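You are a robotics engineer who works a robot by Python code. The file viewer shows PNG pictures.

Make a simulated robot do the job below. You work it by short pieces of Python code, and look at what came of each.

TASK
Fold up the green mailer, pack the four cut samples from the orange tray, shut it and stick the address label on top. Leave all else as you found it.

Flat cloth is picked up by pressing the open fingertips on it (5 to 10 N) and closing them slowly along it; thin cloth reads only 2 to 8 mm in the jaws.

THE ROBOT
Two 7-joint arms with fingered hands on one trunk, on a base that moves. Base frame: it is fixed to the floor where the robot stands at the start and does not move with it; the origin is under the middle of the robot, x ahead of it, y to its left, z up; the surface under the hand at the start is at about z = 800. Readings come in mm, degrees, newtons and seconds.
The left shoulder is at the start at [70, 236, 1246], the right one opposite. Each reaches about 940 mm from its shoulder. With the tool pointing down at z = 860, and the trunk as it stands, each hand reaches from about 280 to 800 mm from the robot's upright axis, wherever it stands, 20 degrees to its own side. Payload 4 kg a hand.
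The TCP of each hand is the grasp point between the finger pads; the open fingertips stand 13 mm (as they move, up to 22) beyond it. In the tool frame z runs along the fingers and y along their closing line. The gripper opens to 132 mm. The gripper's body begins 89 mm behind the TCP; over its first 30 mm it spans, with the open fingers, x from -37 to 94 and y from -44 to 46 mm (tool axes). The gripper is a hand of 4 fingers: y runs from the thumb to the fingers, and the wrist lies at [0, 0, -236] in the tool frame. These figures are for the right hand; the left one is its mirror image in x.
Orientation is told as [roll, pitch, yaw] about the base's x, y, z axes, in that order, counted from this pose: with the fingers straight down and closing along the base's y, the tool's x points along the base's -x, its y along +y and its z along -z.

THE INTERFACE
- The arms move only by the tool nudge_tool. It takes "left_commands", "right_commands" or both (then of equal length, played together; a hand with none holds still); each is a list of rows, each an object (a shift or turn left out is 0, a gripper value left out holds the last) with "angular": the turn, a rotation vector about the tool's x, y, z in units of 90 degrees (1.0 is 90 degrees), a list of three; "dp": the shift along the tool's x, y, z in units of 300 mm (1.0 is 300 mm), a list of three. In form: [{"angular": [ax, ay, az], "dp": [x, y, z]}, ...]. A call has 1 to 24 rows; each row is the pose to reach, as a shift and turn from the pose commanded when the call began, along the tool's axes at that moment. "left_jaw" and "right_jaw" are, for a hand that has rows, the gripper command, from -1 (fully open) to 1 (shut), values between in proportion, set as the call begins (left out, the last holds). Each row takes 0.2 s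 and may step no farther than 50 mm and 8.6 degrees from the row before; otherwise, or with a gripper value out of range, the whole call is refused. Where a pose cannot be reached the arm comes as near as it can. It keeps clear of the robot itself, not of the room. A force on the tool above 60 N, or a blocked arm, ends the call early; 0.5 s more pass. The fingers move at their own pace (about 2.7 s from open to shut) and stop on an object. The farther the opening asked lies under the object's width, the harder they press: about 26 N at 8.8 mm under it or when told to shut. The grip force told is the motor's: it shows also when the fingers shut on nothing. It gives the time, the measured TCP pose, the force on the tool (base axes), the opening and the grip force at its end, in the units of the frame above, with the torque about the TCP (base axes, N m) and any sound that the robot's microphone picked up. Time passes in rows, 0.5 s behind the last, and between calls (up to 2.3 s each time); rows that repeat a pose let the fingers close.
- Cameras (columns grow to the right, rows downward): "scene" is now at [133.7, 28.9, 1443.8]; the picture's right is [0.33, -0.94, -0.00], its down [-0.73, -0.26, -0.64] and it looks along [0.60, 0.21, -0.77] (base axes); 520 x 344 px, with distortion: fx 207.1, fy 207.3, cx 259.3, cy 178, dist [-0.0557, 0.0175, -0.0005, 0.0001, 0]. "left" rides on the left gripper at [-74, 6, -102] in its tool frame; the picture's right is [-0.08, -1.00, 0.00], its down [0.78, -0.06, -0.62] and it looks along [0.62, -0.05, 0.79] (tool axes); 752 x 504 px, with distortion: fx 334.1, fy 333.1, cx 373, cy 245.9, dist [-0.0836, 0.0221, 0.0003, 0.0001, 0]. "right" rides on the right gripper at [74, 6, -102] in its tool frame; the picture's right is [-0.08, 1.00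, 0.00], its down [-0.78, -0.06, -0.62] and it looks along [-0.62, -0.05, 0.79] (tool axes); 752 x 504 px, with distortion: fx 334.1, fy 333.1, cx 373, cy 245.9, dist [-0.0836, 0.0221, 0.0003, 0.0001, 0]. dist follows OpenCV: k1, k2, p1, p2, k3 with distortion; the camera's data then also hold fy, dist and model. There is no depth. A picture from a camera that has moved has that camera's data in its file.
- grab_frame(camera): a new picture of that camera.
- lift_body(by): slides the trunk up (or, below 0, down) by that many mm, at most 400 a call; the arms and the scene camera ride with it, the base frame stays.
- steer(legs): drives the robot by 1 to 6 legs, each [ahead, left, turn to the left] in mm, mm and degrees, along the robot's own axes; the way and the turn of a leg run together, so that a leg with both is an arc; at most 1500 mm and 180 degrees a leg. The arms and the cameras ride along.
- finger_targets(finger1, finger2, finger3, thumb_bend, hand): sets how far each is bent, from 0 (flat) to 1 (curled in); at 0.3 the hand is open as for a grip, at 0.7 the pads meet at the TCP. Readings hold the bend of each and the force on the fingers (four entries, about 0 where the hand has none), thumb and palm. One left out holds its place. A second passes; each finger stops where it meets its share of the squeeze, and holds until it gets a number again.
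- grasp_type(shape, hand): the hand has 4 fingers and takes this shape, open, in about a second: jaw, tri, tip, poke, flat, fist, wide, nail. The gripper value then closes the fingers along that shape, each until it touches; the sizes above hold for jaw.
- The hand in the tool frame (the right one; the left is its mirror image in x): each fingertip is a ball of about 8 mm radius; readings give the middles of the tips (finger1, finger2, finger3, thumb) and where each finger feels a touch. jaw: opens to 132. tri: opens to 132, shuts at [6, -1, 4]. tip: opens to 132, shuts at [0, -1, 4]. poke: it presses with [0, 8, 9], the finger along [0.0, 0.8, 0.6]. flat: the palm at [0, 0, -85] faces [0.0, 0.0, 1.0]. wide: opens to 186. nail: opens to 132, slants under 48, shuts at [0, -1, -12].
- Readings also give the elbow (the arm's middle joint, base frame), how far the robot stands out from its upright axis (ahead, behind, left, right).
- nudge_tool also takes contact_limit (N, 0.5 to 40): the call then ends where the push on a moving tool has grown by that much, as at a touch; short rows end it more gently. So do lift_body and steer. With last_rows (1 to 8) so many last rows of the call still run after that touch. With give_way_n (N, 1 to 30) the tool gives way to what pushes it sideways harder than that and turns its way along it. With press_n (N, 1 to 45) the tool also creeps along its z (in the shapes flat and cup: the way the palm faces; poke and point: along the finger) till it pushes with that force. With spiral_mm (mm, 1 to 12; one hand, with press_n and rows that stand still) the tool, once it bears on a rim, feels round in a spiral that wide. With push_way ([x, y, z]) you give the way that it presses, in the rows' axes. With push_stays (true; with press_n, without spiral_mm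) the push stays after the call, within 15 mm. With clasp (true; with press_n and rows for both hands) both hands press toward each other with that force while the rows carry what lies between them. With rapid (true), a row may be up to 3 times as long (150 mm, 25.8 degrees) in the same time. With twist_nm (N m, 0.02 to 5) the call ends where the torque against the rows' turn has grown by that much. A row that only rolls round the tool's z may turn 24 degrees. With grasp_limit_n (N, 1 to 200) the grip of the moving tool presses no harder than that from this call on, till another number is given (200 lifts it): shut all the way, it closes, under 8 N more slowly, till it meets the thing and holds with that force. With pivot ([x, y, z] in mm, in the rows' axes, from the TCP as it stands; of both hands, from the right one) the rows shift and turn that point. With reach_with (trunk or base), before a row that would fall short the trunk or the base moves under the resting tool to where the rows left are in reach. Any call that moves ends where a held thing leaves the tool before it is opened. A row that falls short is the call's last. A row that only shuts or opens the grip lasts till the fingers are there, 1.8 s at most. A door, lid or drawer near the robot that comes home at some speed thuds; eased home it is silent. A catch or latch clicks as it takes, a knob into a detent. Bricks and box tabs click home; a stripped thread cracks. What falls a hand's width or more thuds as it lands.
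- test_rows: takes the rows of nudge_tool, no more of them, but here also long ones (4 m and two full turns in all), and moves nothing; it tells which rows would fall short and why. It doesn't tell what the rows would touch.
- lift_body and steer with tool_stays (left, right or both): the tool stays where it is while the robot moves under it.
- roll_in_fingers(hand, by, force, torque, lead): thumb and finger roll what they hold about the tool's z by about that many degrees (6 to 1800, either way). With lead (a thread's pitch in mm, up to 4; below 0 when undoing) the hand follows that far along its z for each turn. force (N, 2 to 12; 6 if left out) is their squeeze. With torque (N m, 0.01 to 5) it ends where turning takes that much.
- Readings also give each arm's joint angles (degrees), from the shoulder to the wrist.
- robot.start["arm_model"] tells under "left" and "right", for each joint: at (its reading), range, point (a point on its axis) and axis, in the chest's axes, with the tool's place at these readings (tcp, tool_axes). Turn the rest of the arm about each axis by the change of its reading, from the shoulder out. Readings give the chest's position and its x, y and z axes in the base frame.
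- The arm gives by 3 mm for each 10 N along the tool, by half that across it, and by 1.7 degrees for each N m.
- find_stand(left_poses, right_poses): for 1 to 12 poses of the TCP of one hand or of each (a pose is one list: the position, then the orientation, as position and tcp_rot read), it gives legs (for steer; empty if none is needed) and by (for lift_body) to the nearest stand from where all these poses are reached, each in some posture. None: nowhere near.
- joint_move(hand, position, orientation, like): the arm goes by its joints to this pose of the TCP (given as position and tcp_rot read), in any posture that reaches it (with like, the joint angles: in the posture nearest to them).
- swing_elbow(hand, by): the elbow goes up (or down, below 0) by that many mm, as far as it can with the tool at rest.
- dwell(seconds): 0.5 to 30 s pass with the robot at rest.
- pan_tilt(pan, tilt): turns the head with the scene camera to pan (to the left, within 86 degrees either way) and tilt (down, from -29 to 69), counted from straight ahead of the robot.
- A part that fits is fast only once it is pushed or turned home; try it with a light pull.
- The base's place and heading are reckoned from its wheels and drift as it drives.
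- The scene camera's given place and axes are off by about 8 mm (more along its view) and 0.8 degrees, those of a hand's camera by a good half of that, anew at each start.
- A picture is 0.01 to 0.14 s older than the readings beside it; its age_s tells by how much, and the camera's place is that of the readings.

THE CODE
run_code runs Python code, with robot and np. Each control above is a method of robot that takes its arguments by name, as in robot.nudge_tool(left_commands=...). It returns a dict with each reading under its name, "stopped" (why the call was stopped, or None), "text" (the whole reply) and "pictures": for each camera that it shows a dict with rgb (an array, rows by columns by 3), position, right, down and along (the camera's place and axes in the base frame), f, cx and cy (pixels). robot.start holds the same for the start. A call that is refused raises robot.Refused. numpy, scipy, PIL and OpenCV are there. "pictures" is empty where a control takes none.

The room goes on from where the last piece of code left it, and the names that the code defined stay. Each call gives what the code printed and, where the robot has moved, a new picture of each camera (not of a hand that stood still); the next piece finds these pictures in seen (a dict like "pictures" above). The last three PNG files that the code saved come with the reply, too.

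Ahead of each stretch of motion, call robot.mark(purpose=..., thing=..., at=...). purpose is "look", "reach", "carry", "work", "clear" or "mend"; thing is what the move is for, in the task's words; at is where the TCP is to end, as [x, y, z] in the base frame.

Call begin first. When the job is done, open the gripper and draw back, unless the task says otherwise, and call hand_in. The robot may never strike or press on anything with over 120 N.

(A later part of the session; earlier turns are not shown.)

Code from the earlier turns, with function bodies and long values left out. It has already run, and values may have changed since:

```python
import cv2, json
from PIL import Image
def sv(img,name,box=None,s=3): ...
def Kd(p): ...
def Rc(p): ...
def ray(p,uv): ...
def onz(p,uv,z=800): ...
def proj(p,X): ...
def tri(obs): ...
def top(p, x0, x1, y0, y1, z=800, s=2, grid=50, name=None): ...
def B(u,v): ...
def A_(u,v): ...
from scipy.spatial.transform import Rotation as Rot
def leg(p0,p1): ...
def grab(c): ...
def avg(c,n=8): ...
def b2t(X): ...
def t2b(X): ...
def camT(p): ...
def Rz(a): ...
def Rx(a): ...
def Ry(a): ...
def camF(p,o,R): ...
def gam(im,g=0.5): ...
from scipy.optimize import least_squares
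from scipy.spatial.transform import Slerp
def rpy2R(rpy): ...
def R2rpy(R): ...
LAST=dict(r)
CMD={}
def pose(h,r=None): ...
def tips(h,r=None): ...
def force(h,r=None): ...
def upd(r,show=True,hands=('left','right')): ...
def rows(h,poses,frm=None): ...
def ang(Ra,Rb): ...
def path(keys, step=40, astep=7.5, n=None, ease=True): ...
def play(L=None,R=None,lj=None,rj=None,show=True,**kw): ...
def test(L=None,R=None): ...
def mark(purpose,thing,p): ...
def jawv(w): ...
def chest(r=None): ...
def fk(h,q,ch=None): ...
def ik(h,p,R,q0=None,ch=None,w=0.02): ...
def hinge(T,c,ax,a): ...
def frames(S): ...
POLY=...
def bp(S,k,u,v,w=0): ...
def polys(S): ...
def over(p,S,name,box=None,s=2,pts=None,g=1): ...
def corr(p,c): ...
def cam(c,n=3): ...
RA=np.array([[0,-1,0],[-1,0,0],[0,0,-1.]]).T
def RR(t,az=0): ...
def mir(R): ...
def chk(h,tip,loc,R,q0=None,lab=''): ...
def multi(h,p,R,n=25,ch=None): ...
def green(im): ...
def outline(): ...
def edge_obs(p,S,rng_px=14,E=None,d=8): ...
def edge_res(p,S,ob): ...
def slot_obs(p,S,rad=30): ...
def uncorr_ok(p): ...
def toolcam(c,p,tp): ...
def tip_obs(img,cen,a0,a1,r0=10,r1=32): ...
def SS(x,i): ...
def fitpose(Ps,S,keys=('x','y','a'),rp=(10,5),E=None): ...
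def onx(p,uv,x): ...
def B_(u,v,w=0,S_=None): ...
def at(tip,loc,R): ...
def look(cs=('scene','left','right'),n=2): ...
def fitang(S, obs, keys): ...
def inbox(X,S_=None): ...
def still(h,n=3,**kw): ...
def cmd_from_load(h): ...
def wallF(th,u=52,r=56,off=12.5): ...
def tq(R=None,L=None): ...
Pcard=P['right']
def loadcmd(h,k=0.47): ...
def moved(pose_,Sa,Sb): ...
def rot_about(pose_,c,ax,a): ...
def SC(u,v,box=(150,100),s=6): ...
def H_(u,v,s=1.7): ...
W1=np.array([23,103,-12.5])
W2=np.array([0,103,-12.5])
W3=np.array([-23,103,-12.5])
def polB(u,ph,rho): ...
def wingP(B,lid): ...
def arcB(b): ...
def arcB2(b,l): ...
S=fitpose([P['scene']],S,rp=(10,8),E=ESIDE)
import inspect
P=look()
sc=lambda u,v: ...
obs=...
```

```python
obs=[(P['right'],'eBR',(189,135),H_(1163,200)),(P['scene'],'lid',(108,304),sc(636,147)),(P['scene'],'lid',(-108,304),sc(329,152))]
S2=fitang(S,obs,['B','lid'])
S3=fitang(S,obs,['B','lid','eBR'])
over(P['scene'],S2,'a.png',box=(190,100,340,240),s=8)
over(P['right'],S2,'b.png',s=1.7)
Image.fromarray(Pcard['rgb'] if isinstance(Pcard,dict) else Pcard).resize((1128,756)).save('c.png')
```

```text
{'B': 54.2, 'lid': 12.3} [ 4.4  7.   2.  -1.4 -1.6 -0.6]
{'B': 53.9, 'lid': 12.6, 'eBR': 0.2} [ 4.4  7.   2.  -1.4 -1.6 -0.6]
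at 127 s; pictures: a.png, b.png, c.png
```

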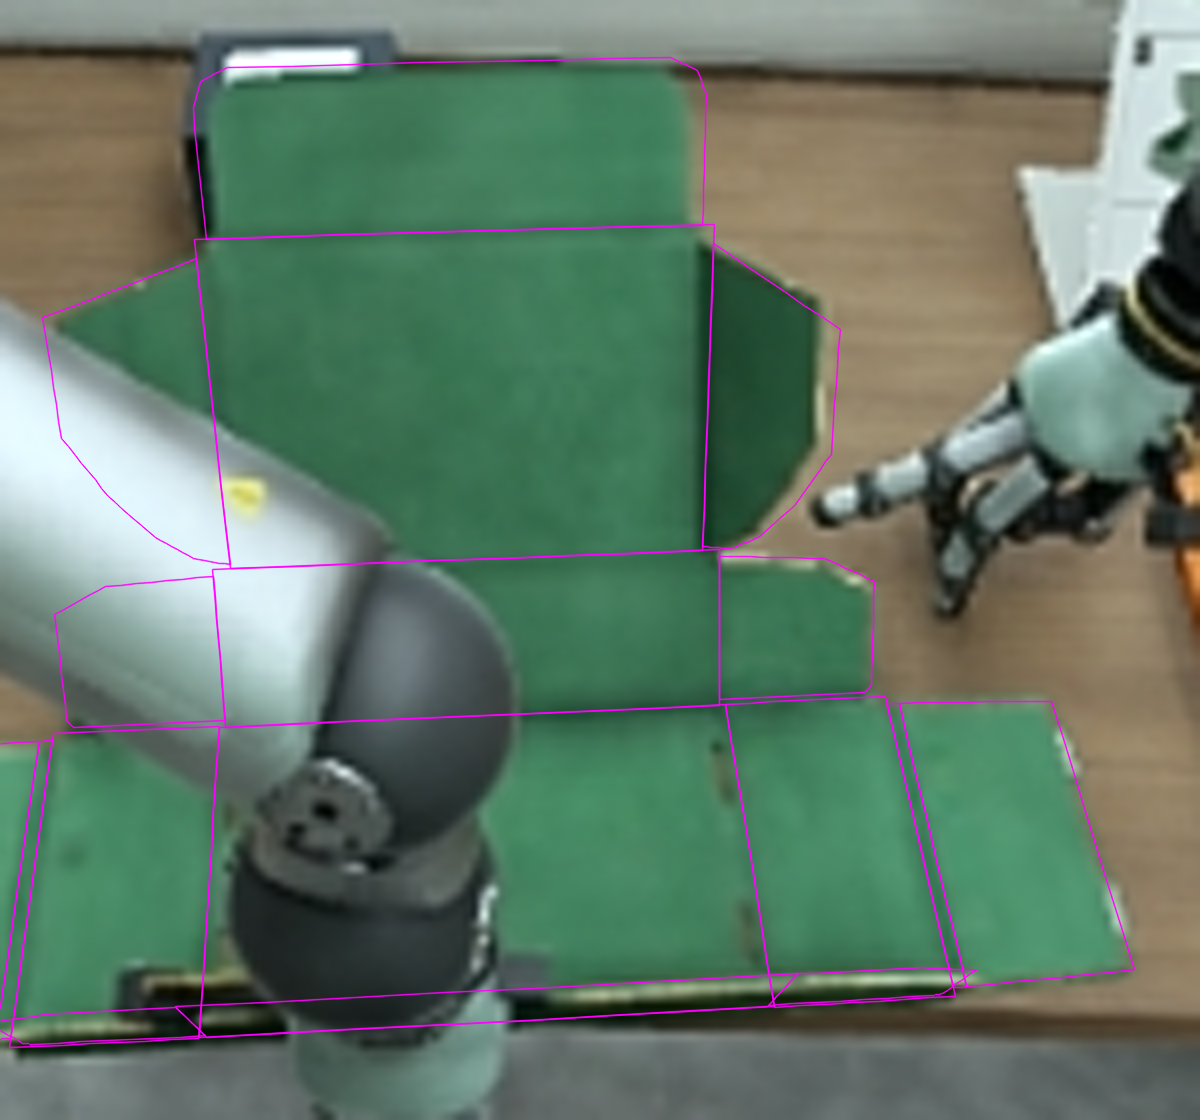

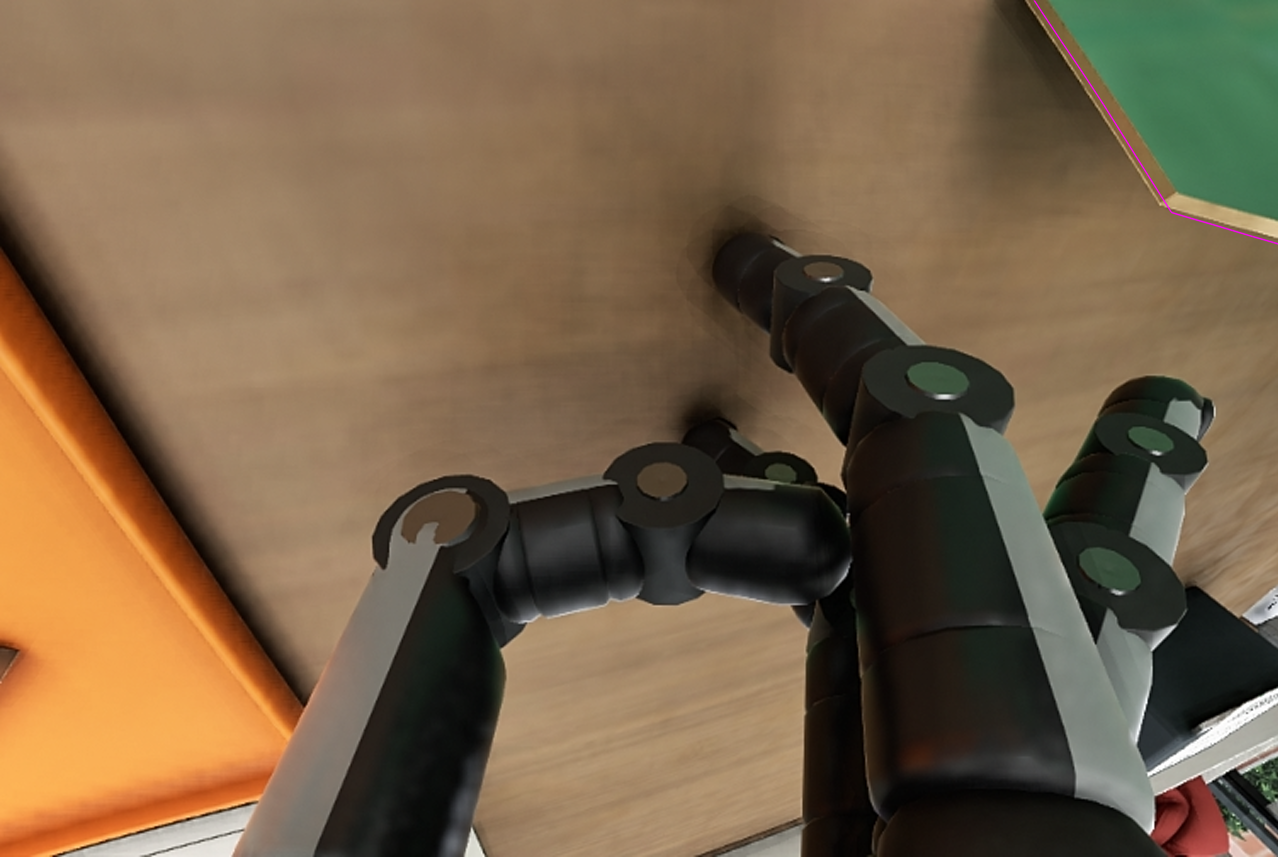

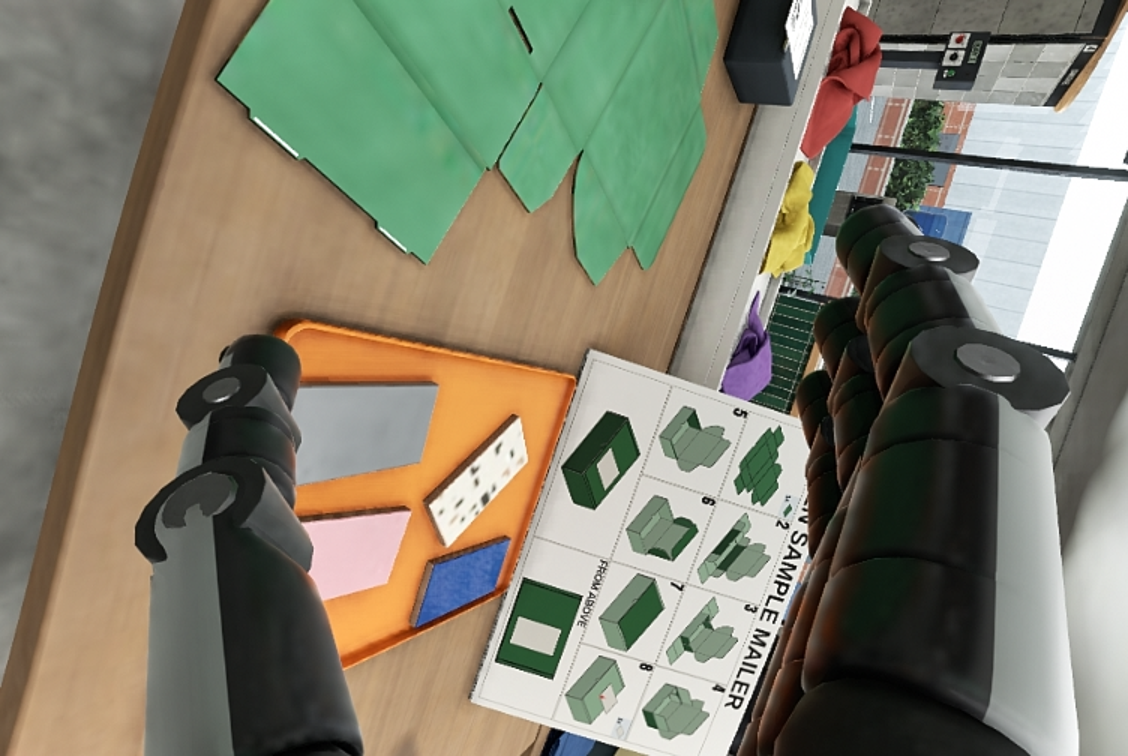

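```python
S=S2
print(play.__code__.co_filename, polB.__code__.co_filename)
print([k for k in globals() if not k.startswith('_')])
```

```text
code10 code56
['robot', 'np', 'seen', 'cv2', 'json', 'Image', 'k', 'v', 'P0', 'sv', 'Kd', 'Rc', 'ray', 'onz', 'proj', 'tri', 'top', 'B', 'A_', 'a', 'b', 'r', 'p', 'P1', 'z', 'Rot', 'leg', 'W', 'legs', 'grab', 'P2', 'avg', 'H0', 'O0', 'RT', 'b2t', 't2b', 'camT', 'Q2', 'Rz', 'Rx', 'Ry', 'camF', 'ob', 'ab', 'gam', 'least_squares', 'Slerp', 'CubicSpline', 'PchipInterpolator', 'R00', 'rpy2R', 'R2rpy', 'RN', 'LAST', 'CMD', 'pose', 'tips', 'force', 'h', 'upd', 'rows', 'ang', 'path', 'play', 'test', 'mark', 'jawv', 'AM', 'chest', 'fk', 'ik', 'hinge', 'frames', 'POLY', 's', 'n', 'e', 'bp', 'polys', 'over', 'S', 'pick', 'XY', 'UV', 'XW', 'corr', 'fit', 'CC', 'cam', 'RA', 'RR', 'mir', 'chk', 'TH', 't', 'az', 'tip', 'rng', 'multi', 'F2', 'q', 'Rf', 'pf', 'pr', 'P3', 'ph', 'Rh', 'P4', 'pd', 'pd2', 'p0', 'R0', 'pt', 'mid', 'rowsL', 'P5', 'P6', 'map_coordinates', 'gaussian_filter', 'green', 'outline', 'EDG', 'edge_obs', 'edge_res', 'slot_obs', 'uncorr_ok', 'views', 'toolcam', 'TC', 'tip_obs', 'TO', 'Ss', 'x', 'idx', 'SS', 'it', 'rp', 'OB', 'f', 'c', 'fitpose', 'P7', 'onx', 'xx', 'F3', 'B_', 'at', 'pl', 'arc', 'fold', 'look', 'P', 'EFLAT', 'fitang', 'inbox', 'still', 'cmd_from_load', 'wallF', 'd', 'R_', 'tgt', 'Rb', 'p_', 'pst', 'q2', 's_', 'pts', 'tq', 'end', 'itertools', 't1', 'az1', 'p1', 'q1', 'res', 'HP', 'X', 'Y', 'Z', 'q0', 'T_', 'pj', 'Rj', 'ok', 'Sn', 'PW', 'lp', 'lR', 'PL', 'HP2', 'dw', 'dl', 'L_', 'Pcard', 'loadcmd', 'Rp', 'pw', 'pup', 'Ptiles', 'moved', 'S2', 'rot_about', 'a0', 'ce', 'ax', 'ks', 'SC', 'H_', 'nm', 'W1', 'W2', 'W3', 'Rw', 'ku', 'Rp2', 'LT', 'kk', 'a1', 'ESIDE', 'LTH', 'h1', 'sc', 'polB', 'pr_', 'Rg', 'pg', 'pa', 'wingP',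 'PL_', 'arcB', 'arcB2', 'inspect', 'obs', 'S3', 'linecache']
at 127 s; pictures: none, as the robot has not moved
```

```python
for nm in ('arcB','arcB2'):
    print(nm)
    for p,R in globals()[nm]:
        o=[]
        for w in (W1,W2,W3):
            b=inbox(p+R@w);o.append((round(b[0]),round(np.degrees(np.arctan2(b[2],b[1]-77.5))),round(np.hypot(b[2],b[1]-77.5))))
        print(o,(R[:,2]*100).round())
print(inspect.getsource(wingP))
```

```text
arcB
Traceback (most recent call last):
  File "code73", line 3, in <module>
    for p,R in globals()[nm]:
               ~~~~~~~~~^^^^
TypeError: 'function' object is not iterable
at 127 s; pictures: none, as the robot has not moved
```

```python
for nm in ('kk','ku','PL_'):
    try:
        print(nm)
        for p,R in globals()[nm]:
            b=inbox(p+R@W2);print((round(b[0]),round(np.degrees(np.arctan2(b[2],b[1]-77.5))),round(np.hypot(b[2],b[1]-77.5))),(R[:,2]*100).round())
    except Exception as e: print(e)
```

```text
kk
(-48, 166, 312) [  1.  28. -96.]
(-41, 161, 273) [  1.  28. -96.]
(-37, 168, 224) [  1.  34. -94.]
(-36, -178, 206) [  1.  41. -91.]
ku
(-47, -180, 291) [  2.  44. -90.]
(-46, 175, 290) [  1.  28. -96.]
PL_
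cannot unpack non-iterable numpy.float64 object
at 127 s; pictures: none, as the robot has not moved
```

```python
FB=np.array([0,.3,.54,.7,1.])
FJ=np.array([[[31,-86.5],[62.7,-54.2],[85.6,-30.5],[103,-12.5]],[[31,-86.5],[57,-50],[68,-19],[74,5]],[[31,-86.5],[53,-47],[45,-14],[34,5]],[[31,-86.5],[36,-41],[28.7,-8.8],[8,5]],[[31,-86.5],[24,-41],[-8,-33],[-23,-47]]],float)
TJ=FJ*[-1,1]+[-2,-.5];TJ[3,1]=[-44,-40];TJ[3,2]=[-32,-9]
def fj(b,J=FJ): return np.array([[np.interp(b,FB,J[:,i,k]) for k in (0,1)] for i in range(4)])
def handS(b=(.3,.3,.3,.3),side='right'):
    P=[];Rr=[];N=[]
    for i,(x,nm) in enumerate(((23,'f1'),(0,'f2'),(-23,'f3'),(0,'th'))):
        J=fj(b[i],TJ if i==3 else FJ)
        for s,(m,r) in enumerate(((4,11.5),(3,10.5),(3,9.5))):
            for t in np.arange(m)/m: P.append([x,*(J[s]+(J[s+1]-J[s])*t)]);Rr.append(r);N.append(nm+'pmd'[s])
        P.append([x,*J[3]]);Rr.append(8.5);N.append(nm+'T')
    for x in (-22,0,22):
        for y in (-28,0,28):
            for z in (-103,-120): P.append([x,y,z]);Rr.append(18.);N.append('body')
    for z in (-150,-180,-210,-236): P.append([0,0,z]);Rr.append(38. if z>-230 else 48);N.append('wrist')
    for x in (55,76): P.append([x,6,-104]);Rr.append(20.);N.append('cam')
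    P.append([-48,0,-130]);Rr.append(15.);N.append('block')
    P=np.array(P,float)
    if side=='left': P[:,0]*=-1
    return P,np.array(Rr),np.array(N)
PA={k:np.array(v,float) for k,v in POLY.items()}
def pdist(X,F,k):
    L=(X-F[:3,3])@F[:3,:3];A=PA[k];Bn=np.roll(A,-1,0);E=Bn-A
    D=L[:,None,:2]-A[None];t=np.clip((D*E).sum(2)/(E*E).sum(1),0,1)
    d2=((D-t[...,None]*E)**2).sum(2).min(1)
    cr=E[None,:,0]*D[...,1]-E[None,:,1]*D[...,0]
    ins=(cr>=0).all(1)|(cr<=0).all(1)
    return np.sqrt(np.where(ins,0,d2)+(L[:,2]+1)**2)-1
def clear(pose_,b,S_,side='right',keys=None,F=None):
    P,Rr,N=handS(b,side);X=pose_[0]+P@pose_[1].T;F=F or frames(S_)
    o={k:pdist(X,F[k],k)-Rr for k in (keys or PA)}
    edge=364.2-.028*(X[:,0]+22)
    o['table']=np.hypot(np.maximum(0,edge-X[:,1]),np.maximum(0,X[:,2]-801.5)+np.maximum(0,770-X[:,2]))-Rr
    return o,N
def rep(pose_,b,S_,side='right',lim=6):
    o,N=clear(pose_,b,S_,side);out=[]
    for k,d in o.items():
        for n in sorted(set(N[d<lim])): out.append('%s/%s %.0f'%(k,n,d[N==n].min()))
    return ', '.join(out)
print('R',rep(pose('right'),(.56,0,.62,1),S,lim=15));print('L',rep(pose('left'),(.4,)*4,S,'left',15))
def drawh(p,pose_,b,side,im,box=None,s=2,col=(0,255,255)):
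    P,Rr,N=handS(b,side);X=pose_[0]+P@pose_[1].T;x0,y0=(box[:2] if box else (0,0))
    for uv,x,r in zip((proj(p,X)-[x0,y0]+.5)*s-.5,X,Rr):
        d=(x-p['position'])@p['along']
        if d>25: cv2.circle(im,tuple(int(a) for a in uv.round()),int(r*p['f']/d*s),col,1,cv2.LINE_AA)
    return im
bx=(200,100,380,270);im=over(P['scene'],None,None,box=bx,s=7)
drawh(P['scene'],pose('right'),(.56,0,.62,1),'right',im,bx,7);drawh(P['scene'],pose('left'),(.4,)*4,'left',im,bx,7)
Image.fromarray(im).save('a.png')
print({k:[ (j['range']) for j in v['joints']] if 'joints' in v else v.keys() for k,v in robot.start['arm_model'].items()})
```

```text
R table/f1T 6, table/f1d 12, table/f3T 3, table/f3d 9
L base/thT -3, base/thd 3, F/body 5, F/cam 3, eFL/cam 5, table/thT -1, table/thd 5
{'left': dict_keys(['at', 'range', 'point', 'axis', 'slides', 'tcp', 'tool_axes']), 'right': dict_keys(['at', 'range', 'point', 'axis', 'slides', 'tcp', 'tool_axes'])}
at 127 s; pictures: a.png
```

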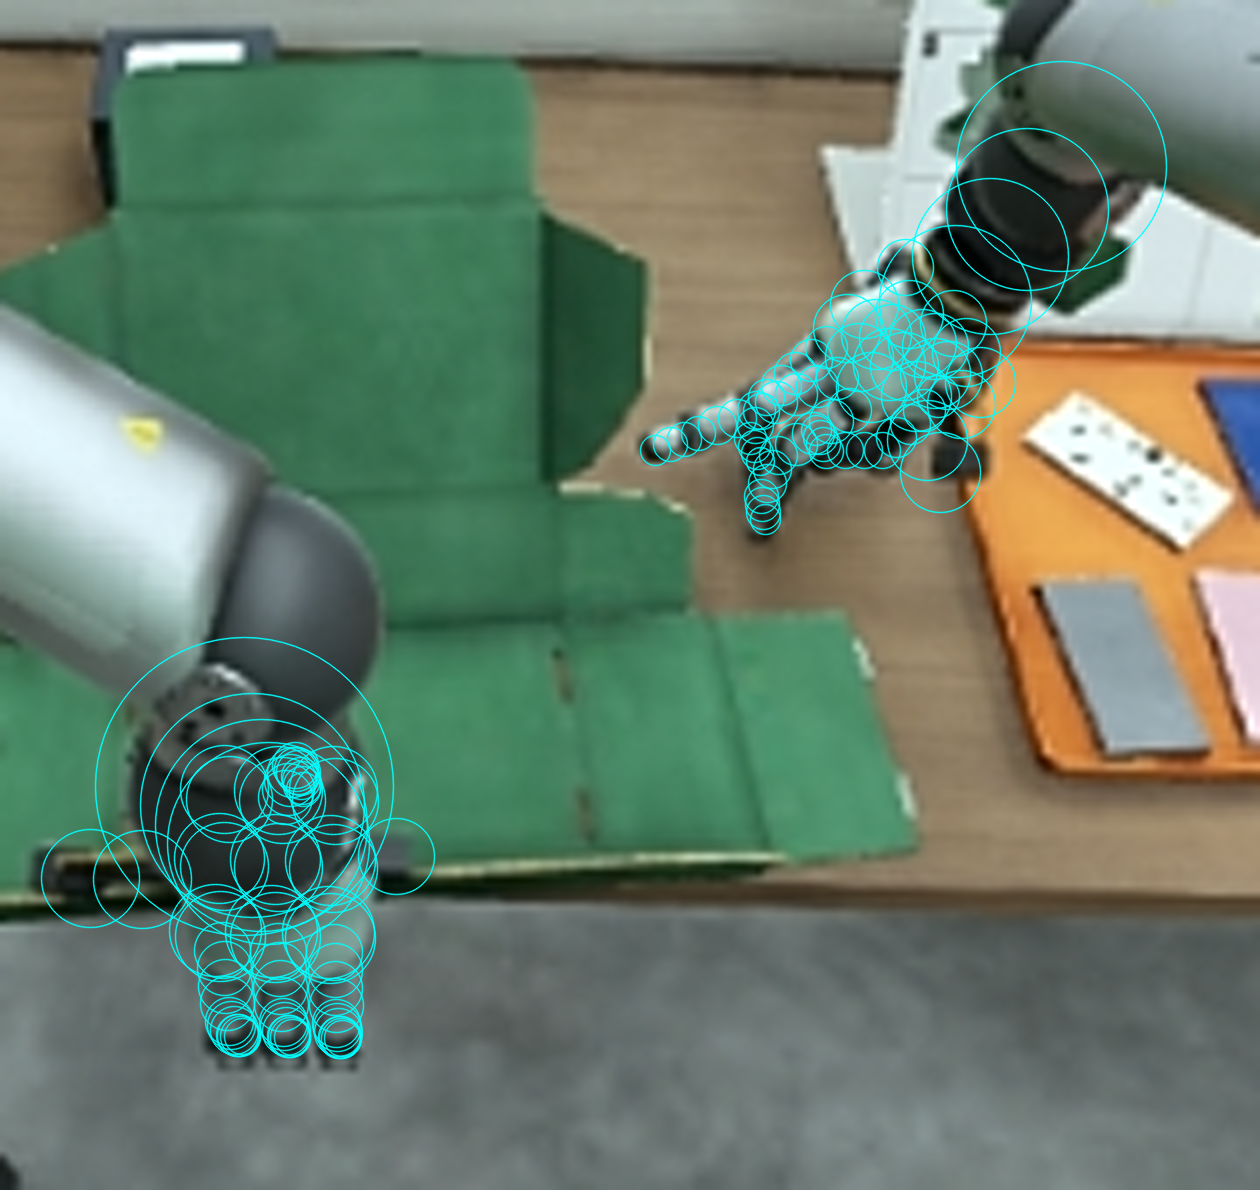

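```python
print(robot.start['arm_model']['right']['range'])
Sh=dict(S,B=82,lid=15,wR=50,eBR=12)
Fh=frames(Sh);Bm=Fh['base']
KS=['B','lid','wR','eBR','F','eFR','base','R']
def tipl(i,b): 
    return np.r_[(23,0,-23,0)[i],fj(b[i],TJ if i==3 else FJ)[3]]
def solveH(ip,ih,seed,Sh=Sh,umax=85,bfix=None):
    Fh=frames(Sh);rg=np.random.default_rng(seed)
    def un(x):
        b=np.clip(x[6:10],0,1)
        R=Rot.from_rotvec(x[:3]).as_matrix();return (B_(*(x[3:6]*100)),Bm[:3,:3]@R),b
    def f(x):
        ps,b=un(x);o,N=clear(ps,b,Sh,keys=KS,F=Fh);del o['table']
        nm=('f1','f2','f3','th');r=[]
        for k,d in o.items():
            lim=np.full(len(d),4.)
            if k in('base','R'): lim[np.char.startswith(N,nm[ip])]=0
            if k in('B','eBR'): lim[(N==nm[ih]+'T')]=0;lim[(N==nm[ih]+'d')]=1
            r.append(np.minimum(0,d-lim))
        tp=inbox(ps[0]+ps[1]@tipl(ip,b));th=ps[0]+ps[1]@tipl(ih,b)
        L=(th-Fh['B'][:3,3])@Fh['B'][:3,:3]
        e=[2*(tp[2]-9),.5*max(0,tp[0]-umax),.5*max(0,abs(tp[1])-45),2*(L[2]+11),max(0,L[0]-126),max(0,L[1]-77.5-62),max(0,77.5+35-L[1]),6*(1+ps[1][2,2])]
        return np.concatenate(r+[e,30*(x[6:10]-b)])
    t=rg.uniform(25,60);az=rg.uniform(-70,10);roll=rg.uniform(-60,60)+(90 if ip==3 else -90)
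    R=Rz(az)@Ry(t)@RA@Rz(roll)
    x0=np.r_[Rot.from_matrix(R).as_rotvec(),1.05,.6,.35,[.45]*4]
    for i in range(3):
        if i not in(ip,ih) and rg.random()<.5: x0[6+i]=.95
    z=least_squares(f,x0,diff_step=1e-3,max_nfev=60,x_scale=.1)
    ps,b=un(z.x);return z.cost,ps,b
import time;t0=time.time();RES=[]
for ip,ih in((3,0),(3,1),(3,2),(0,3),(1,3),(2,3)):
    best=sorted([solveH(ip,ih,s) for s in range(4)],key=lambda a:a[0])[0]
    c,ps,b=best;RES.append((ip,ih,c,ps,b))
    print(ip,ih,'cost %.0f'%c,'b',b.round(2),'press',inbox(ps[0]+ps[1]@tipl(ip,b)).round(),'hook',inbox(ps[0]+ps[1]@tipl(ih,b)).round(),'z',(Bm[:3,:3].T@ps[1][:,2]).round(2),'x',(Bm[:3,:3].T@ps[1][:,0]).round(2));print('    ',rep(ps,b,Sh,lim=2))
    if time.time()-t0>100:break
print(time.time()-t0)
```

```text
[[-66.0, 170.0], [-23.0, 147.0], [-147.0, 147.0], [2.0, 144.0], [-84.0, 84.0], [-115.0, 115.0], [-172.0, 172.0]]
3 0 cost 223 b [0.7 0.9 0.9 0.2] press [86. 49.  9.] hook [18. 99. 63.] z [ 0.3  0.9 -0.3] x [-0.8  0.  -0.6]
     base/thT 0, B/f1T 2, B/f1d -3, B/f1m 2, lid/f1d -4, lid/f1m -10
3 1 cost 29 b [1.  0.5 0.3 0.5] press [87. 45.  9.] hook [126.  98.  63.] z [-0.4  0.8 -0.5] x [-0.8  0.   0.6]
     base/thT 0, base/thd 2, eBR/f2d -3
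3 2 cost 21 b [1.  1.  0.5 0.4] press [89. 33.  9.] hook [126.  98.  62.] z [-0.7  0.7 -0.3] x [-0.7 -0.4  0.6]
     base/thT 0, base/thd 1, eBR/f3d -1, eBR/f3m 1
0 3 cost 26 b [0.5 0.9 0.5 0.6] press [86. 48.  9.] hook [127.  98.  64.] z [-0.3  0.8 -0.5] x [ 0.7 -0.2 -0.7]
     base/f1T 0, base/f1d 2, eBR/thd -2, wR/body 1
1 3 cost 4 b [1.  0.  0.5 0.6] press [ 85. -22.   9.] hook [126.  97.  57.] z [-0.6  0.6 -0.6] x [ 0.7  0.  -0.7]
     base/f2T 1
2 3 cost 3 b [1.  0.5 0.  0.5] press [ 85. -30.   9.] hook [126.  97.  59.] z [-0.6  0.6 -0.6] x [ 0.8  0.2 -0.6]
     base/f3T 1, eBR/thd 1
26.783568620681763
at 127 s; pictures: none, as the robot has not moved
```

```python
def solveH2(x0,ip=1,ih=3,b0=(1,0,1,.55),umax=75,cl=7,rmax=54,uh=128,Sh=Sh):
    Fh=frames(Sh)
    def un(x):
        b=np.array(b0,float);b[3]=x[6]
        return (B_(*(x[3:6]*100)),Bm[:3,:3]@Rot.from_rotvec(x[:3]).as_matrix()),b
    def f(x):
        ps,b=un(x);o,N=clear(ps,b,Sh,keys=KS,F=Fh);del o['table'];r=[]
        for k,d in o.items():
            lim=np.full(len(d),float(cl))
            if k in('base','R'): lim[np.char.startswith(N,'f2')]=0
            if k in('B','eBR'): lim[(N=='thT')]=0;lim[(N=='thd')]=0;lim[N=='thm']=3
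            r.append(np.minimum(0,d-lim))
        tp=inbox(ps[0]+ps[1]@tipl(ip,b));th=ps[0]+ps[1]@tipl(ih,b)
        L=(th-Fh['eBR'][:3,3])@Fh['eBR'][:3,:3]
        e=[2*(tp[2]-9),.3*max(0,tp[0]-umax),.5*max(0,abs(tp[1])-35),2*(L[2]+10.5),max(0,L[0]-uh),max(0,L[1]-77.5-rmax),8*(1+ps[1][2,2])]
        return np.concatenate(r+[e])
    z=least_squares(f,x0,diff_step=1e-3,max_nfev=80,x_scale=.1);ps,b=un(z.x)
    print('cost %.0f'%z.cost,'b',b.round(2),'press',inbox(ps[0]+ps[1]@tipl(ip,b)).round(),'hook',inbox(ps[0]+ps[1]@tipl(ih,b)).round(),'z',(Bm[:3,:3].T@ps[1][:,2]).round(2),'x',(Bm[:3,:3].T@ps[1][:,0]).round(2));print('    ',rep(ps,b,Sh,lim=8))
    return ps,b
ps=RES[4][3];x0=np.r_[Rot.from_matrix(Bm[:3,:3].T@ps[1]).as_rotvec(),inbox(ps[0])/100,.55]
HA=solveH2(x0);HB=solveH2(x0,b0=(1,0,.55,.55));HC=solveH2(x0,b0=(.7,0,.7,.55))
for H in (HA,HB,HC):
    q,e=ik('right',*H[0]);print(q.round(),round(e,1))
```

```text
cost 43 b [1.  0.  1.  0.6] press [ 88. -30.   9.] hook [132.  93.  53.] z [-0.7  0.6 -0.4] x [ 0.6  0.1 -0.8]
     base/f2T 1, base/f2d 4, B/thT 8, eBR/f1T 5, eBR/f1d 6, eBR/thT 1, eBR/thd 0, eBR/thm -2, wR/f3d 6, Ri/cam 2, table/cam 4, table/f2T 3, table/f2d 6
cost 12 b [1.  0.  0.6 0.6] press [ 78. -14.   9.] hook [131.  93.  53.] z [-0.5  0.7 -0.5] x [ 0.7 -0.  -0.7]
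     base/f2T 1, base/f2d 5, B/thT 7, eBR/f1T 6, eBR/f1d 6, eBR/thT 0, eBR/thd 0, eBR/thm 0, wR/body 6, table/f2T 3, table/f2d 7
cost 12 b [0.7 0.  0.7 0.6] press [ 82. -29.   9.] hook [109.  97.  52.] z [-0.7  0.5 -0.5] x [ 0.6  0.1 -0.8]
     base/f2T 1, base/f2d 5, B/f1T 6, B/thT 2, B/thd 1, eBR/f1T 7, eBR/thT 4, eBR/thd 1, eBR/thm 1, eBR/thp 6, wR/body 7, table/f2T 3, table/f2d 7
[ 58.  56. -96. 101.  -0.   4. -53.] 0.0
[ 61.  54. -97. 108.  -4. -18. -49.] 0.0
[ 63.  52. -96. 100. -10.   4. -53.] 0.0
at 127 s; pictures: none, as the robot has not moved
```

```python
def sketch(S_,hands,name,c=(60,20,70),sc_=2.2,views=('top','front','side'),W_=620):
    Bm_=frames(S_)['base'];ims=[]
    V={'top':np.array([[1,0,0],[0,1,0],[0,0,1.]]),'front':np.array([[1,0,0],[0,0,1],[0,-1,0.]]),'side':np.array([[0,1,0],[0,0,1],[1,0,0.]])}
    for v in views:
        im=np.full((W_,W_,3),255,np.uint8);M=V[v]
        def px(X):
            L=((np.atleast_2d(X)-Bm_[:3,3])@Bm_[:3,:3]-c)@M.T
            return np.c_[W_/2+L[:,0]*sc_,W_/2-L[:,1]*sc_,L[:,2]]
        for ps,b,side in hands:
            P_,Rr,N=handS(b,side);U=px(ps[0]+P_@ps[1].T)
            for i in np.argsort(U[:,2]):
                col={'th':(255,150,150),'f1':(150,150,255),'f2':(120,220,255),'f3':(200,150,255),'ca':(90,90,90)}.get(N[i][:2],(200,200,200))
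                cv2.circle(im,(int(U[i,0]),int(U[i,1])),int(Rr[i]*sc_),col,-1,cv2.LINE_AA);cv2.circle(im,(int(U[i,0]),int(U[i,1])),int(Rr[i]*sc_),(120,120,120),1,cv2.LINE_AA)
        for k,Q in polys(S_).items():
            cv2.polylines(im,[px(Q)[:,:2].round().astype(np.int32)],True,(0,130,0) if k[0]!='e' else (220,120,0),1,cv2.LINE_AA)
        ims.append(im)
    Image.fromarray(np.hstack(ims)).save(name)
sketch(Sh,[(*HC,'right')],'a.png',c=(130,20,70));sketch(Sh,[(*HB,'right')],'b.png',c=(130,20,70))
```

```text
at 127 s; pictures: a.png, b.png
```

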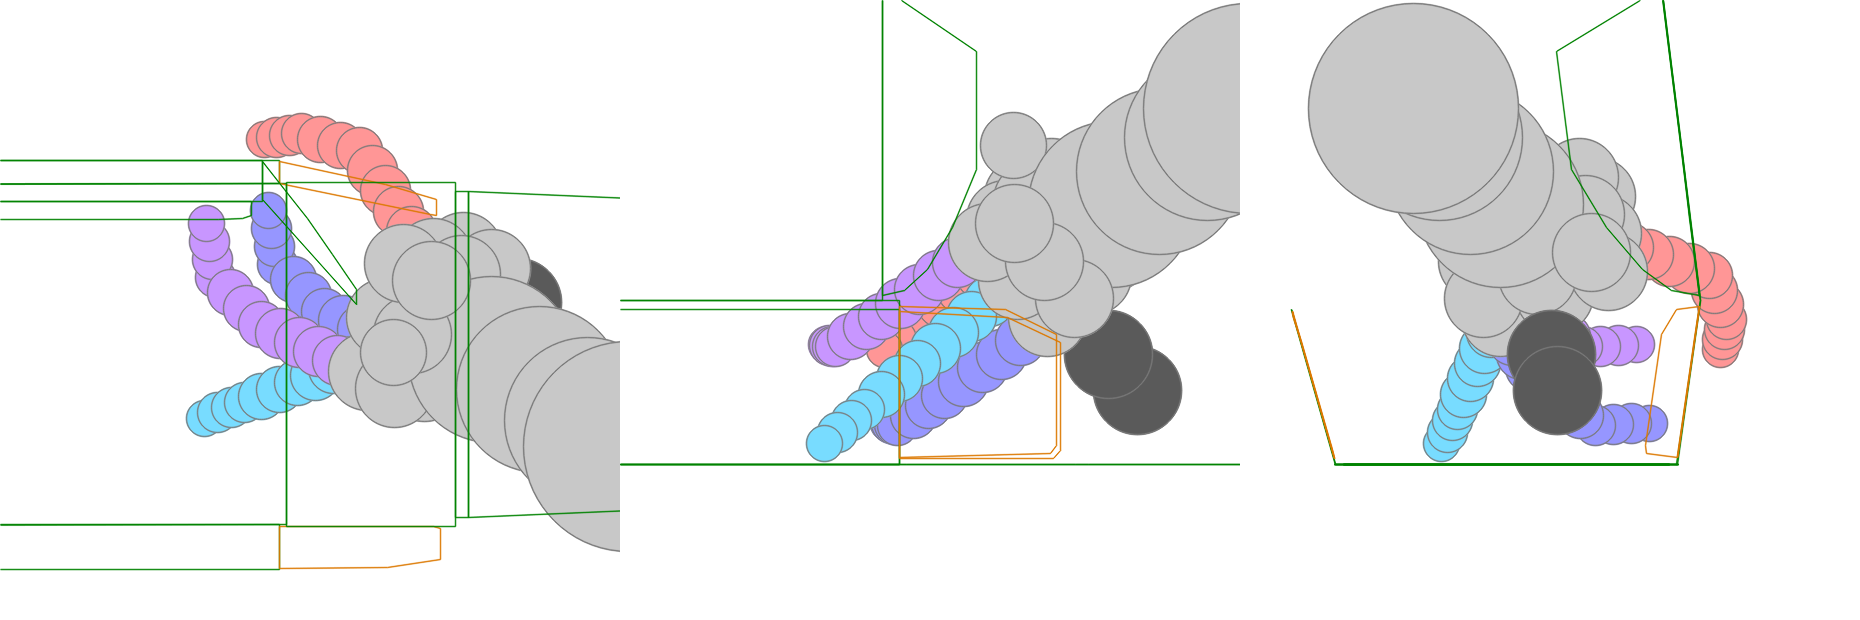

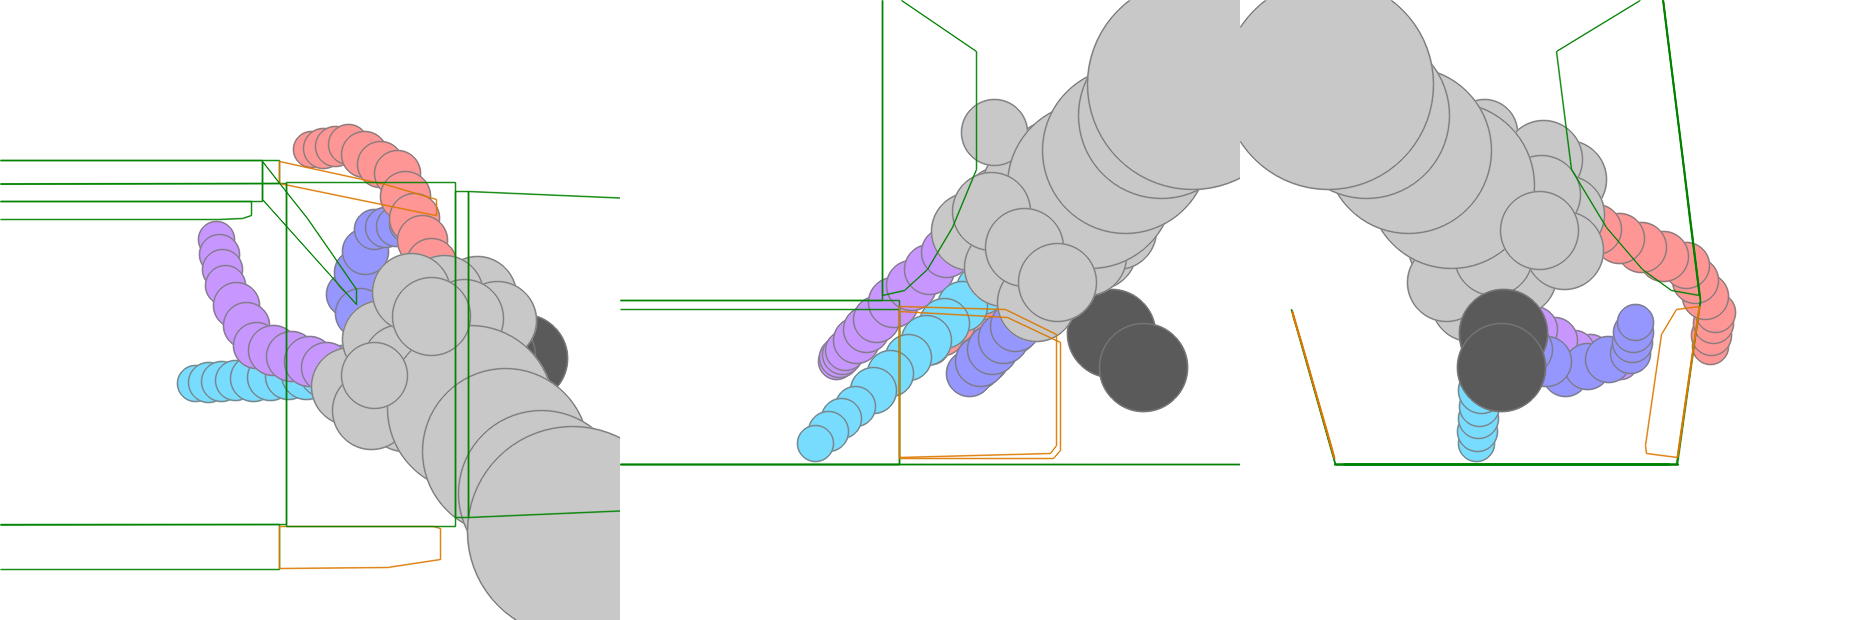

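```python
def solveH3(x0,b0,umax=72,cl=6,rmax=58,uh=126,Sh=Sh):
    Fh=frames(Sh)
    def un(x):
        b=np.array(b0,float);b[3]=x[6]
        return (B_(*(x[3:6]*100)),Bm[:3,:3]@Rot.from_rotvec(x[:3]).as_matrix()),b
    def f(x):
        ps,b=un(x);o,N=clear(ps,b,Sh,keys=KS,F=Fh);del o['table'];r=[]
        for k,d in o.items():
            lim=np.full(len(d),float(cl))
            if k in('base','R'): lim[np.char.startswith(N,'f2')]=0
            if k in('B','eBR'): lim[(N=='thT')]=0;lim[(N=='thd')]=0;lim[N=='thm']=4.5
            r.append(2*np.minimum(0,d-lim))
        tp=inbox(ps[0]+ps[1]@tipl(1,b));th=ps[0]+ps[1]@tipl(3,b)
        L=(th-Fh['eBR'][:3,3])@Fh['eBR'][:3,:3]
        e=[4*(tp[2]-9),.3*max(0,tp[0]-umax),.5*max(0,abs(tp[1])-30),4*(L[2]+10.5),max(0,L[0]-uh),max(0,L[1]-77.5-rmax),8*(1+ps[1][2,2])]
        return np.concatenate(r+[e])
    z=least_squares(f,x0,diff_step=1e-3,max_nfev=120,x_scale=.1);ps,b=un(z.x)
    print('cost %.0f'%z.cost,'b',b.round(2),'press',inbox(ps[0]+ps[1]@tipl(1,b)).round(),'hook',inbox(ps[0]+ps[1]@tipl(3,b)).round(),'z',(Bm[:3,:3].T@ps[1][:,2]).round(2),'x',(Bm[:3,:3].T@ps[1][:,0]).round(2));print('    ',rep(ps,b,Sh,lim=8))
    return ps,b
x0=np.r_[Rot.from_matrix(Bm[:3,:3].T@HC[0][1]).as_rotvec(),inbox(HC[0][0])/100,.6]
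H1=solveH3(x0,(.7,0,.56,.6));H2=solveH3(x0,(.6,0,.56,.6));H3=solveH3(x0,(.78,0,.5,.6))
```

```text
cost 21 b [0.7 0.  0.6 0.6] press [ 85. -30.   9.] hook [101. 100.  56.] z [-0.8  0.4 -0.5] x [ 0.6  0.2 -0.8]
     base/f2T 1, base/f2d 5, B/f1T 5, B/thT 4, B/thd 3, B/thm 4, lid/thd 6, eBR/thd 4, eBR/thm 3, wR/body 6, wR/thd 7, table/f2T 3, table/f2d 7
cost 8 b [0.6 0.  0.6 0.7] press [75. -9.  9.] hook [117.  95.  48.] z [-0.6  0.6 -0.5] x [ 0.7  0.  -0.8]
     base/f1T 6, base/f1d 6, base/f2T 1, base/f2d 5, B/f1T 6, B/thT 0, B/thd 3, eBR/f1T 6, eBR/thT 0, eBR/thd 2, eBR/thm 4, eBR/thp 7, wR/body 6, R/f1T 7, R/f1d 6, table/f1d 8, table/f2T 3, table/f2d 7
cost 24 b [0.8 0.  0.5 0.5] press [ 84. -31.   9.] hook [101. 100.  56.] z [-0.8  0.4 -0.5] x [ 0.6  0.2 -0.8]
     base/f2T 1, base/f2d 5, B/f1T 6, B/thT 4, B/thd 3, B/thm 4, lid/thd 6, eBR/f1T 5, eBR/thd 3, eBR/thm 3, wR/body 6, wR/thd 7, table/f2T 3, table/f2d 7
at 127 s; pictures: none, as the robot has not moved
```

```python
uax=Bm[:3,0];hB=B_(0,77.5,0)
def hookAt(H,Bang,du=0,dw=0): 
    p,R=rot_about(H[0],hB,uax,Bang-82);return (p+uax*du+[0,0,dw],R)
CMD['right']=loadcmd('right')
p0,R0=CMD['right'];pm=hookAt(H2,54,92,6)
print(pm[0],inbox(pm[0]),pm[1][:,2],ang(R0,pm[1]))
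Rk=Slerp([0,1],Rot.from_matrix([R0,pm[1]]))
k1=(p0+[32,2,32],Rk(.12).as_matrix());k2=((p0+pm[0])/2+[42,0,26],Rk(.55).as_matrix())
pr=path([(p0,R0),k1,k2,pm])
for ps in pr: print(inbox(ps[0]).round(),inbox(ps[0]+ps[1]@W2).round(),rep(ps,(.7,0,.7,1),S,lim=10))
print(tq(R=pr))
for du in (92,75,60,45,30,15,0): print(du,rep(hookAt(H2,54,du),H2[1],S,lim=5))
```

```text
[224.  540.4 847.2] [204.8 101.2  43.7] [-0.6  0.2 -0.7] 70.03401131259812
[295. 153.  30.] [201. 141.  73.] 
[300. 152.  41.] [209. 129.  84.] 
[297. 146.  46.] [209. 112.  88.] 
[291. 137.  49.] [207.  90.  89.] 
[282. 127.  51.] [206.  69.  88.] 
[273. 120.  51.] [203.  50.  84.] 
[258. 114.  50.] [197.  35.  78.] 
[240. 109.  49.] [187.  22.  70.] 
[222. 105.  46.] [177.  13.  62.] eBR/f3T 7
[205. 101.  44.] [167.   5.  55.] eBR/f3T 3
every row is in reach
92 
75 eBR/thT 1, eBR/thd 4
60 eBR/thT 0, eBR/thd 1
45 eBR/thT 0, eBR/thd 1
30 eBR/thT 0, eBR/thd 1, eBR/thm 1
15 eBR/thT 0, eBR/thd 1, eBR/thm -0
0 B/thT 0, B/thd 3, eBR/thT 0, eBR/thd 1, eBR/thm -1
at 127 s; pictures: scene
```

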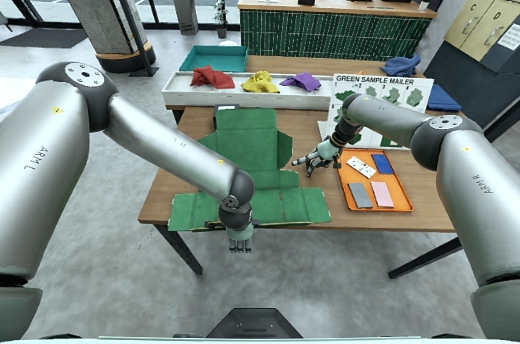

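```python
pm=hookAt(H2,54,108,6)
k2=((p0+pm[0])/2+[30,0,22],Rk(.55).as_matrix());k1=(p0+[24,0,28],Rk(.12).as_matrix())
pr=path([(p0,R0),k1,k2,pm]);print([rep(ps,(.7,0,.7,1),S,lim=8) for ps in pr])
mark('reach','back wall of the green mailer',pm[0])
r=play(R=pr,show=False)
r=robot.finger_targets(finger1=.62,finger3=.55,thumb_bend=.6,hand='right');upd(r)
print(r['right_bend'],r['right_fingertips'])
P=look();over(P['right'],S,'a.png',s=1.7)
```

```text
['', '', '', '', '', '', '', '', '', 'eBR/f3T 7']
t 128.8 stopped: None
   left_mean force [-3.11, -3.52, 33.98]
   left_still pressing with 34
   left_touch [None, None, None, [-2.3, -64.3, 11.2]]
   right_mean force [-0.04, 0.12, 0.48]
   right_touch [None, None, None, [6.4, -20.7, 13.2]]
  left [  3.3 341.5 797.6] z [  1.  26. -97.] y [ -1. -97. -26.] F [-2.1 -2.2 33. ] M [217.   0.  20.] w 99.4 g 0.1 ff [0.0, 0.0, 0.1, 0.1, 33.3, 0.1] q [  98.    9. -127.  117.  -57.  -23.   12.]
  right [289.3 597.  817.2] z [-29.  -1. -96.] y [-95. -11.  29.] F [-2.1 -0.6  6.3] M [-3. -5. -2.] w 31.3 g 2.5 ff [0.1, 0.0, 0.0, 0.1, 4.9, 0.1] q [  87.   21. -119.   42.  -59.   36.   22.]
[0.62, 0.0, 0.63, 0.62] [[22.7, 21.7, 5.0], [0.3, 104.2, -13.0], [-24.0, 20.4, 5.5], [0.2, -19.1, 1.6]]
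at 129 s; pictures: scene, right, a.png
```

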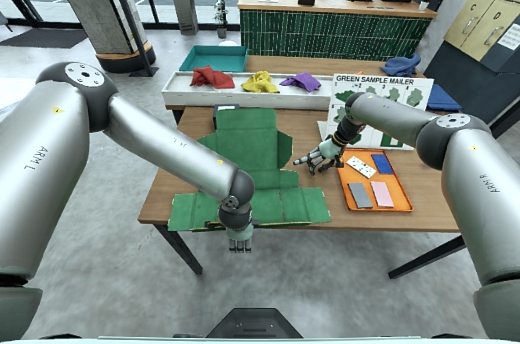

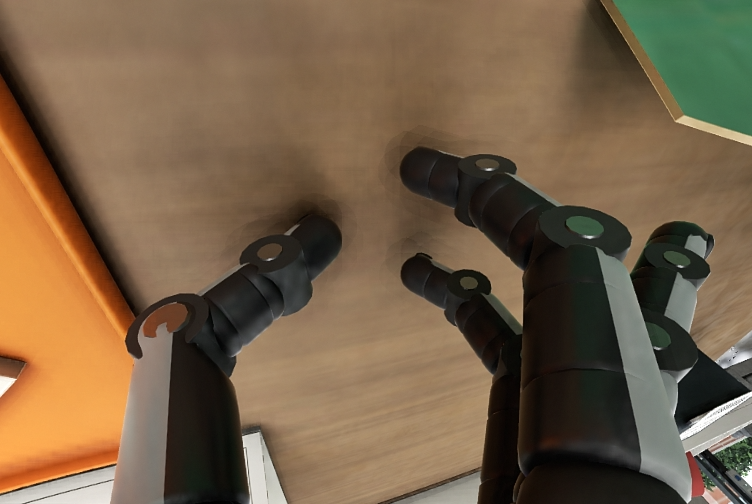

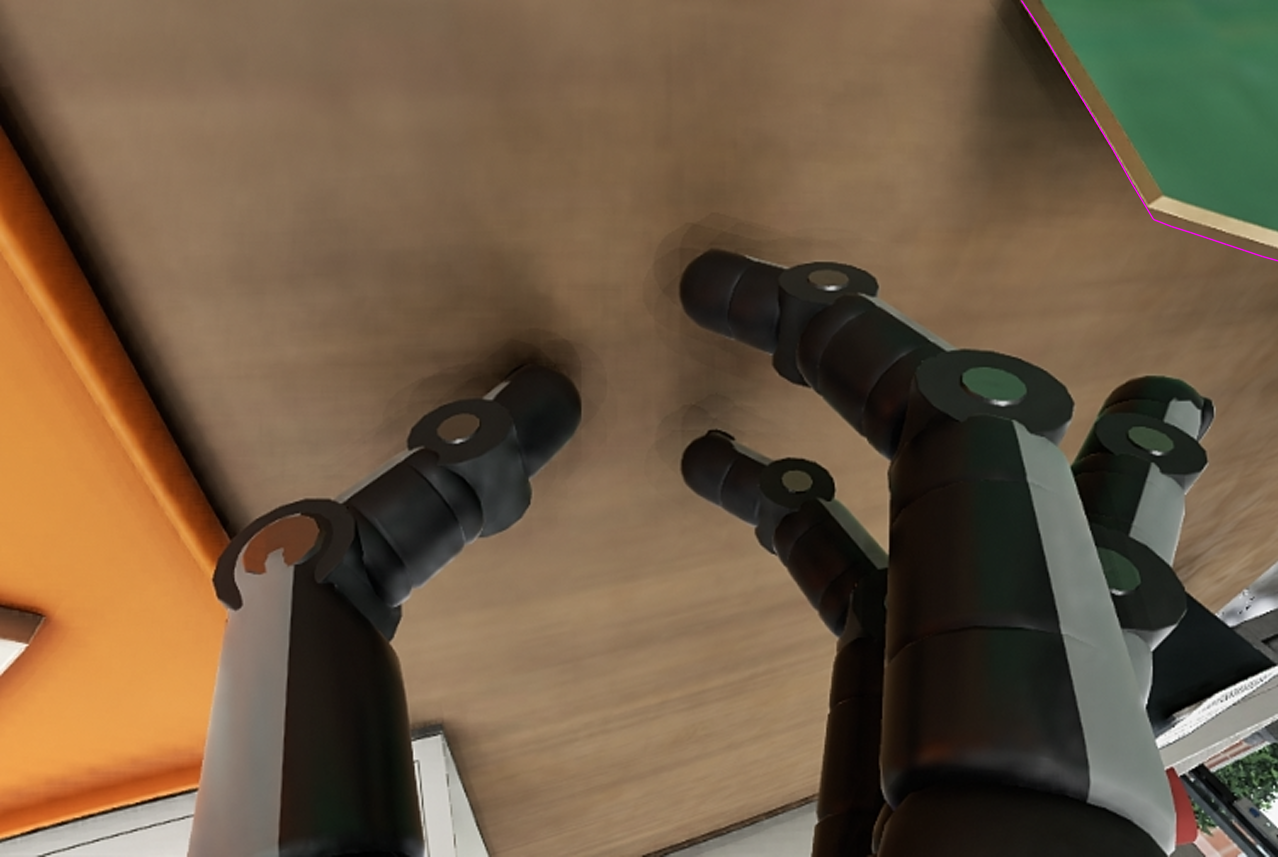

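```python
CMD['right']=loadcmd('right');p0,R0=CMD['right']
Rk=Slerp([0,1],Rot.from_matrix([R0,pm[1]]))
k2=((p0+pm[0])/2+[30,0,20],Rk(.55).as_matrix());k1=(p0+[20,0,24],Rk(.12).as_matrix())
pr=path([(p0,R0),k1,k2,pm]);print([rep(ps,(.62,0,.6,.6),S,lim=8) for ps in pr])
r=play(R=pr)
print(r['right_bend'],r['right_fingertips'])
P=look();over(P['right'],S,'a.png',s=1.7)
```

```text
['', '', '', '', '', '', '', '', '', '']
t 131.5 stopped: None
   left_still pressing with 34
   left_touch [None, None, None, [-2.1, -63.9, 11.9]]
   right joints allow a turn about the tool's z of [220.0, -160.0]
  left [  3.6 341.8 797.7] z [  1.  26. -97.] y [ -1. -97. -26.] F [-3.3 -2.4 33.7] M [225.   2.  27.] w 99.4 g 0.2 ff [0.0, 0.0, 0.0, 0.0, 34.0, 0.1] q [  98.    9. -128.  116.  -56.  -23.   12.]
  right [240.9 540.5 848.2] z [-63.  25. -73.] y [-38. -92.   2.] F [-0.7  0.4  0.5] M [ 3. -1. -2.] w 38.1 g 0.1 ff [0.0, 0.1, 0.0, 0.0, 0.0, 0.1] q [  86.   51. -115.   86.  -25.   21.  -24.]
[0.62, 0.0, 0.55, 0.6] [[22.7, 21.7, 5.0], [0.3, 104.2, -13.0], [-22.8, 31.7, 5.4], [-0.3, -26.3, 3.4]]
at 131 s; pictures: scene, right, a.png
```

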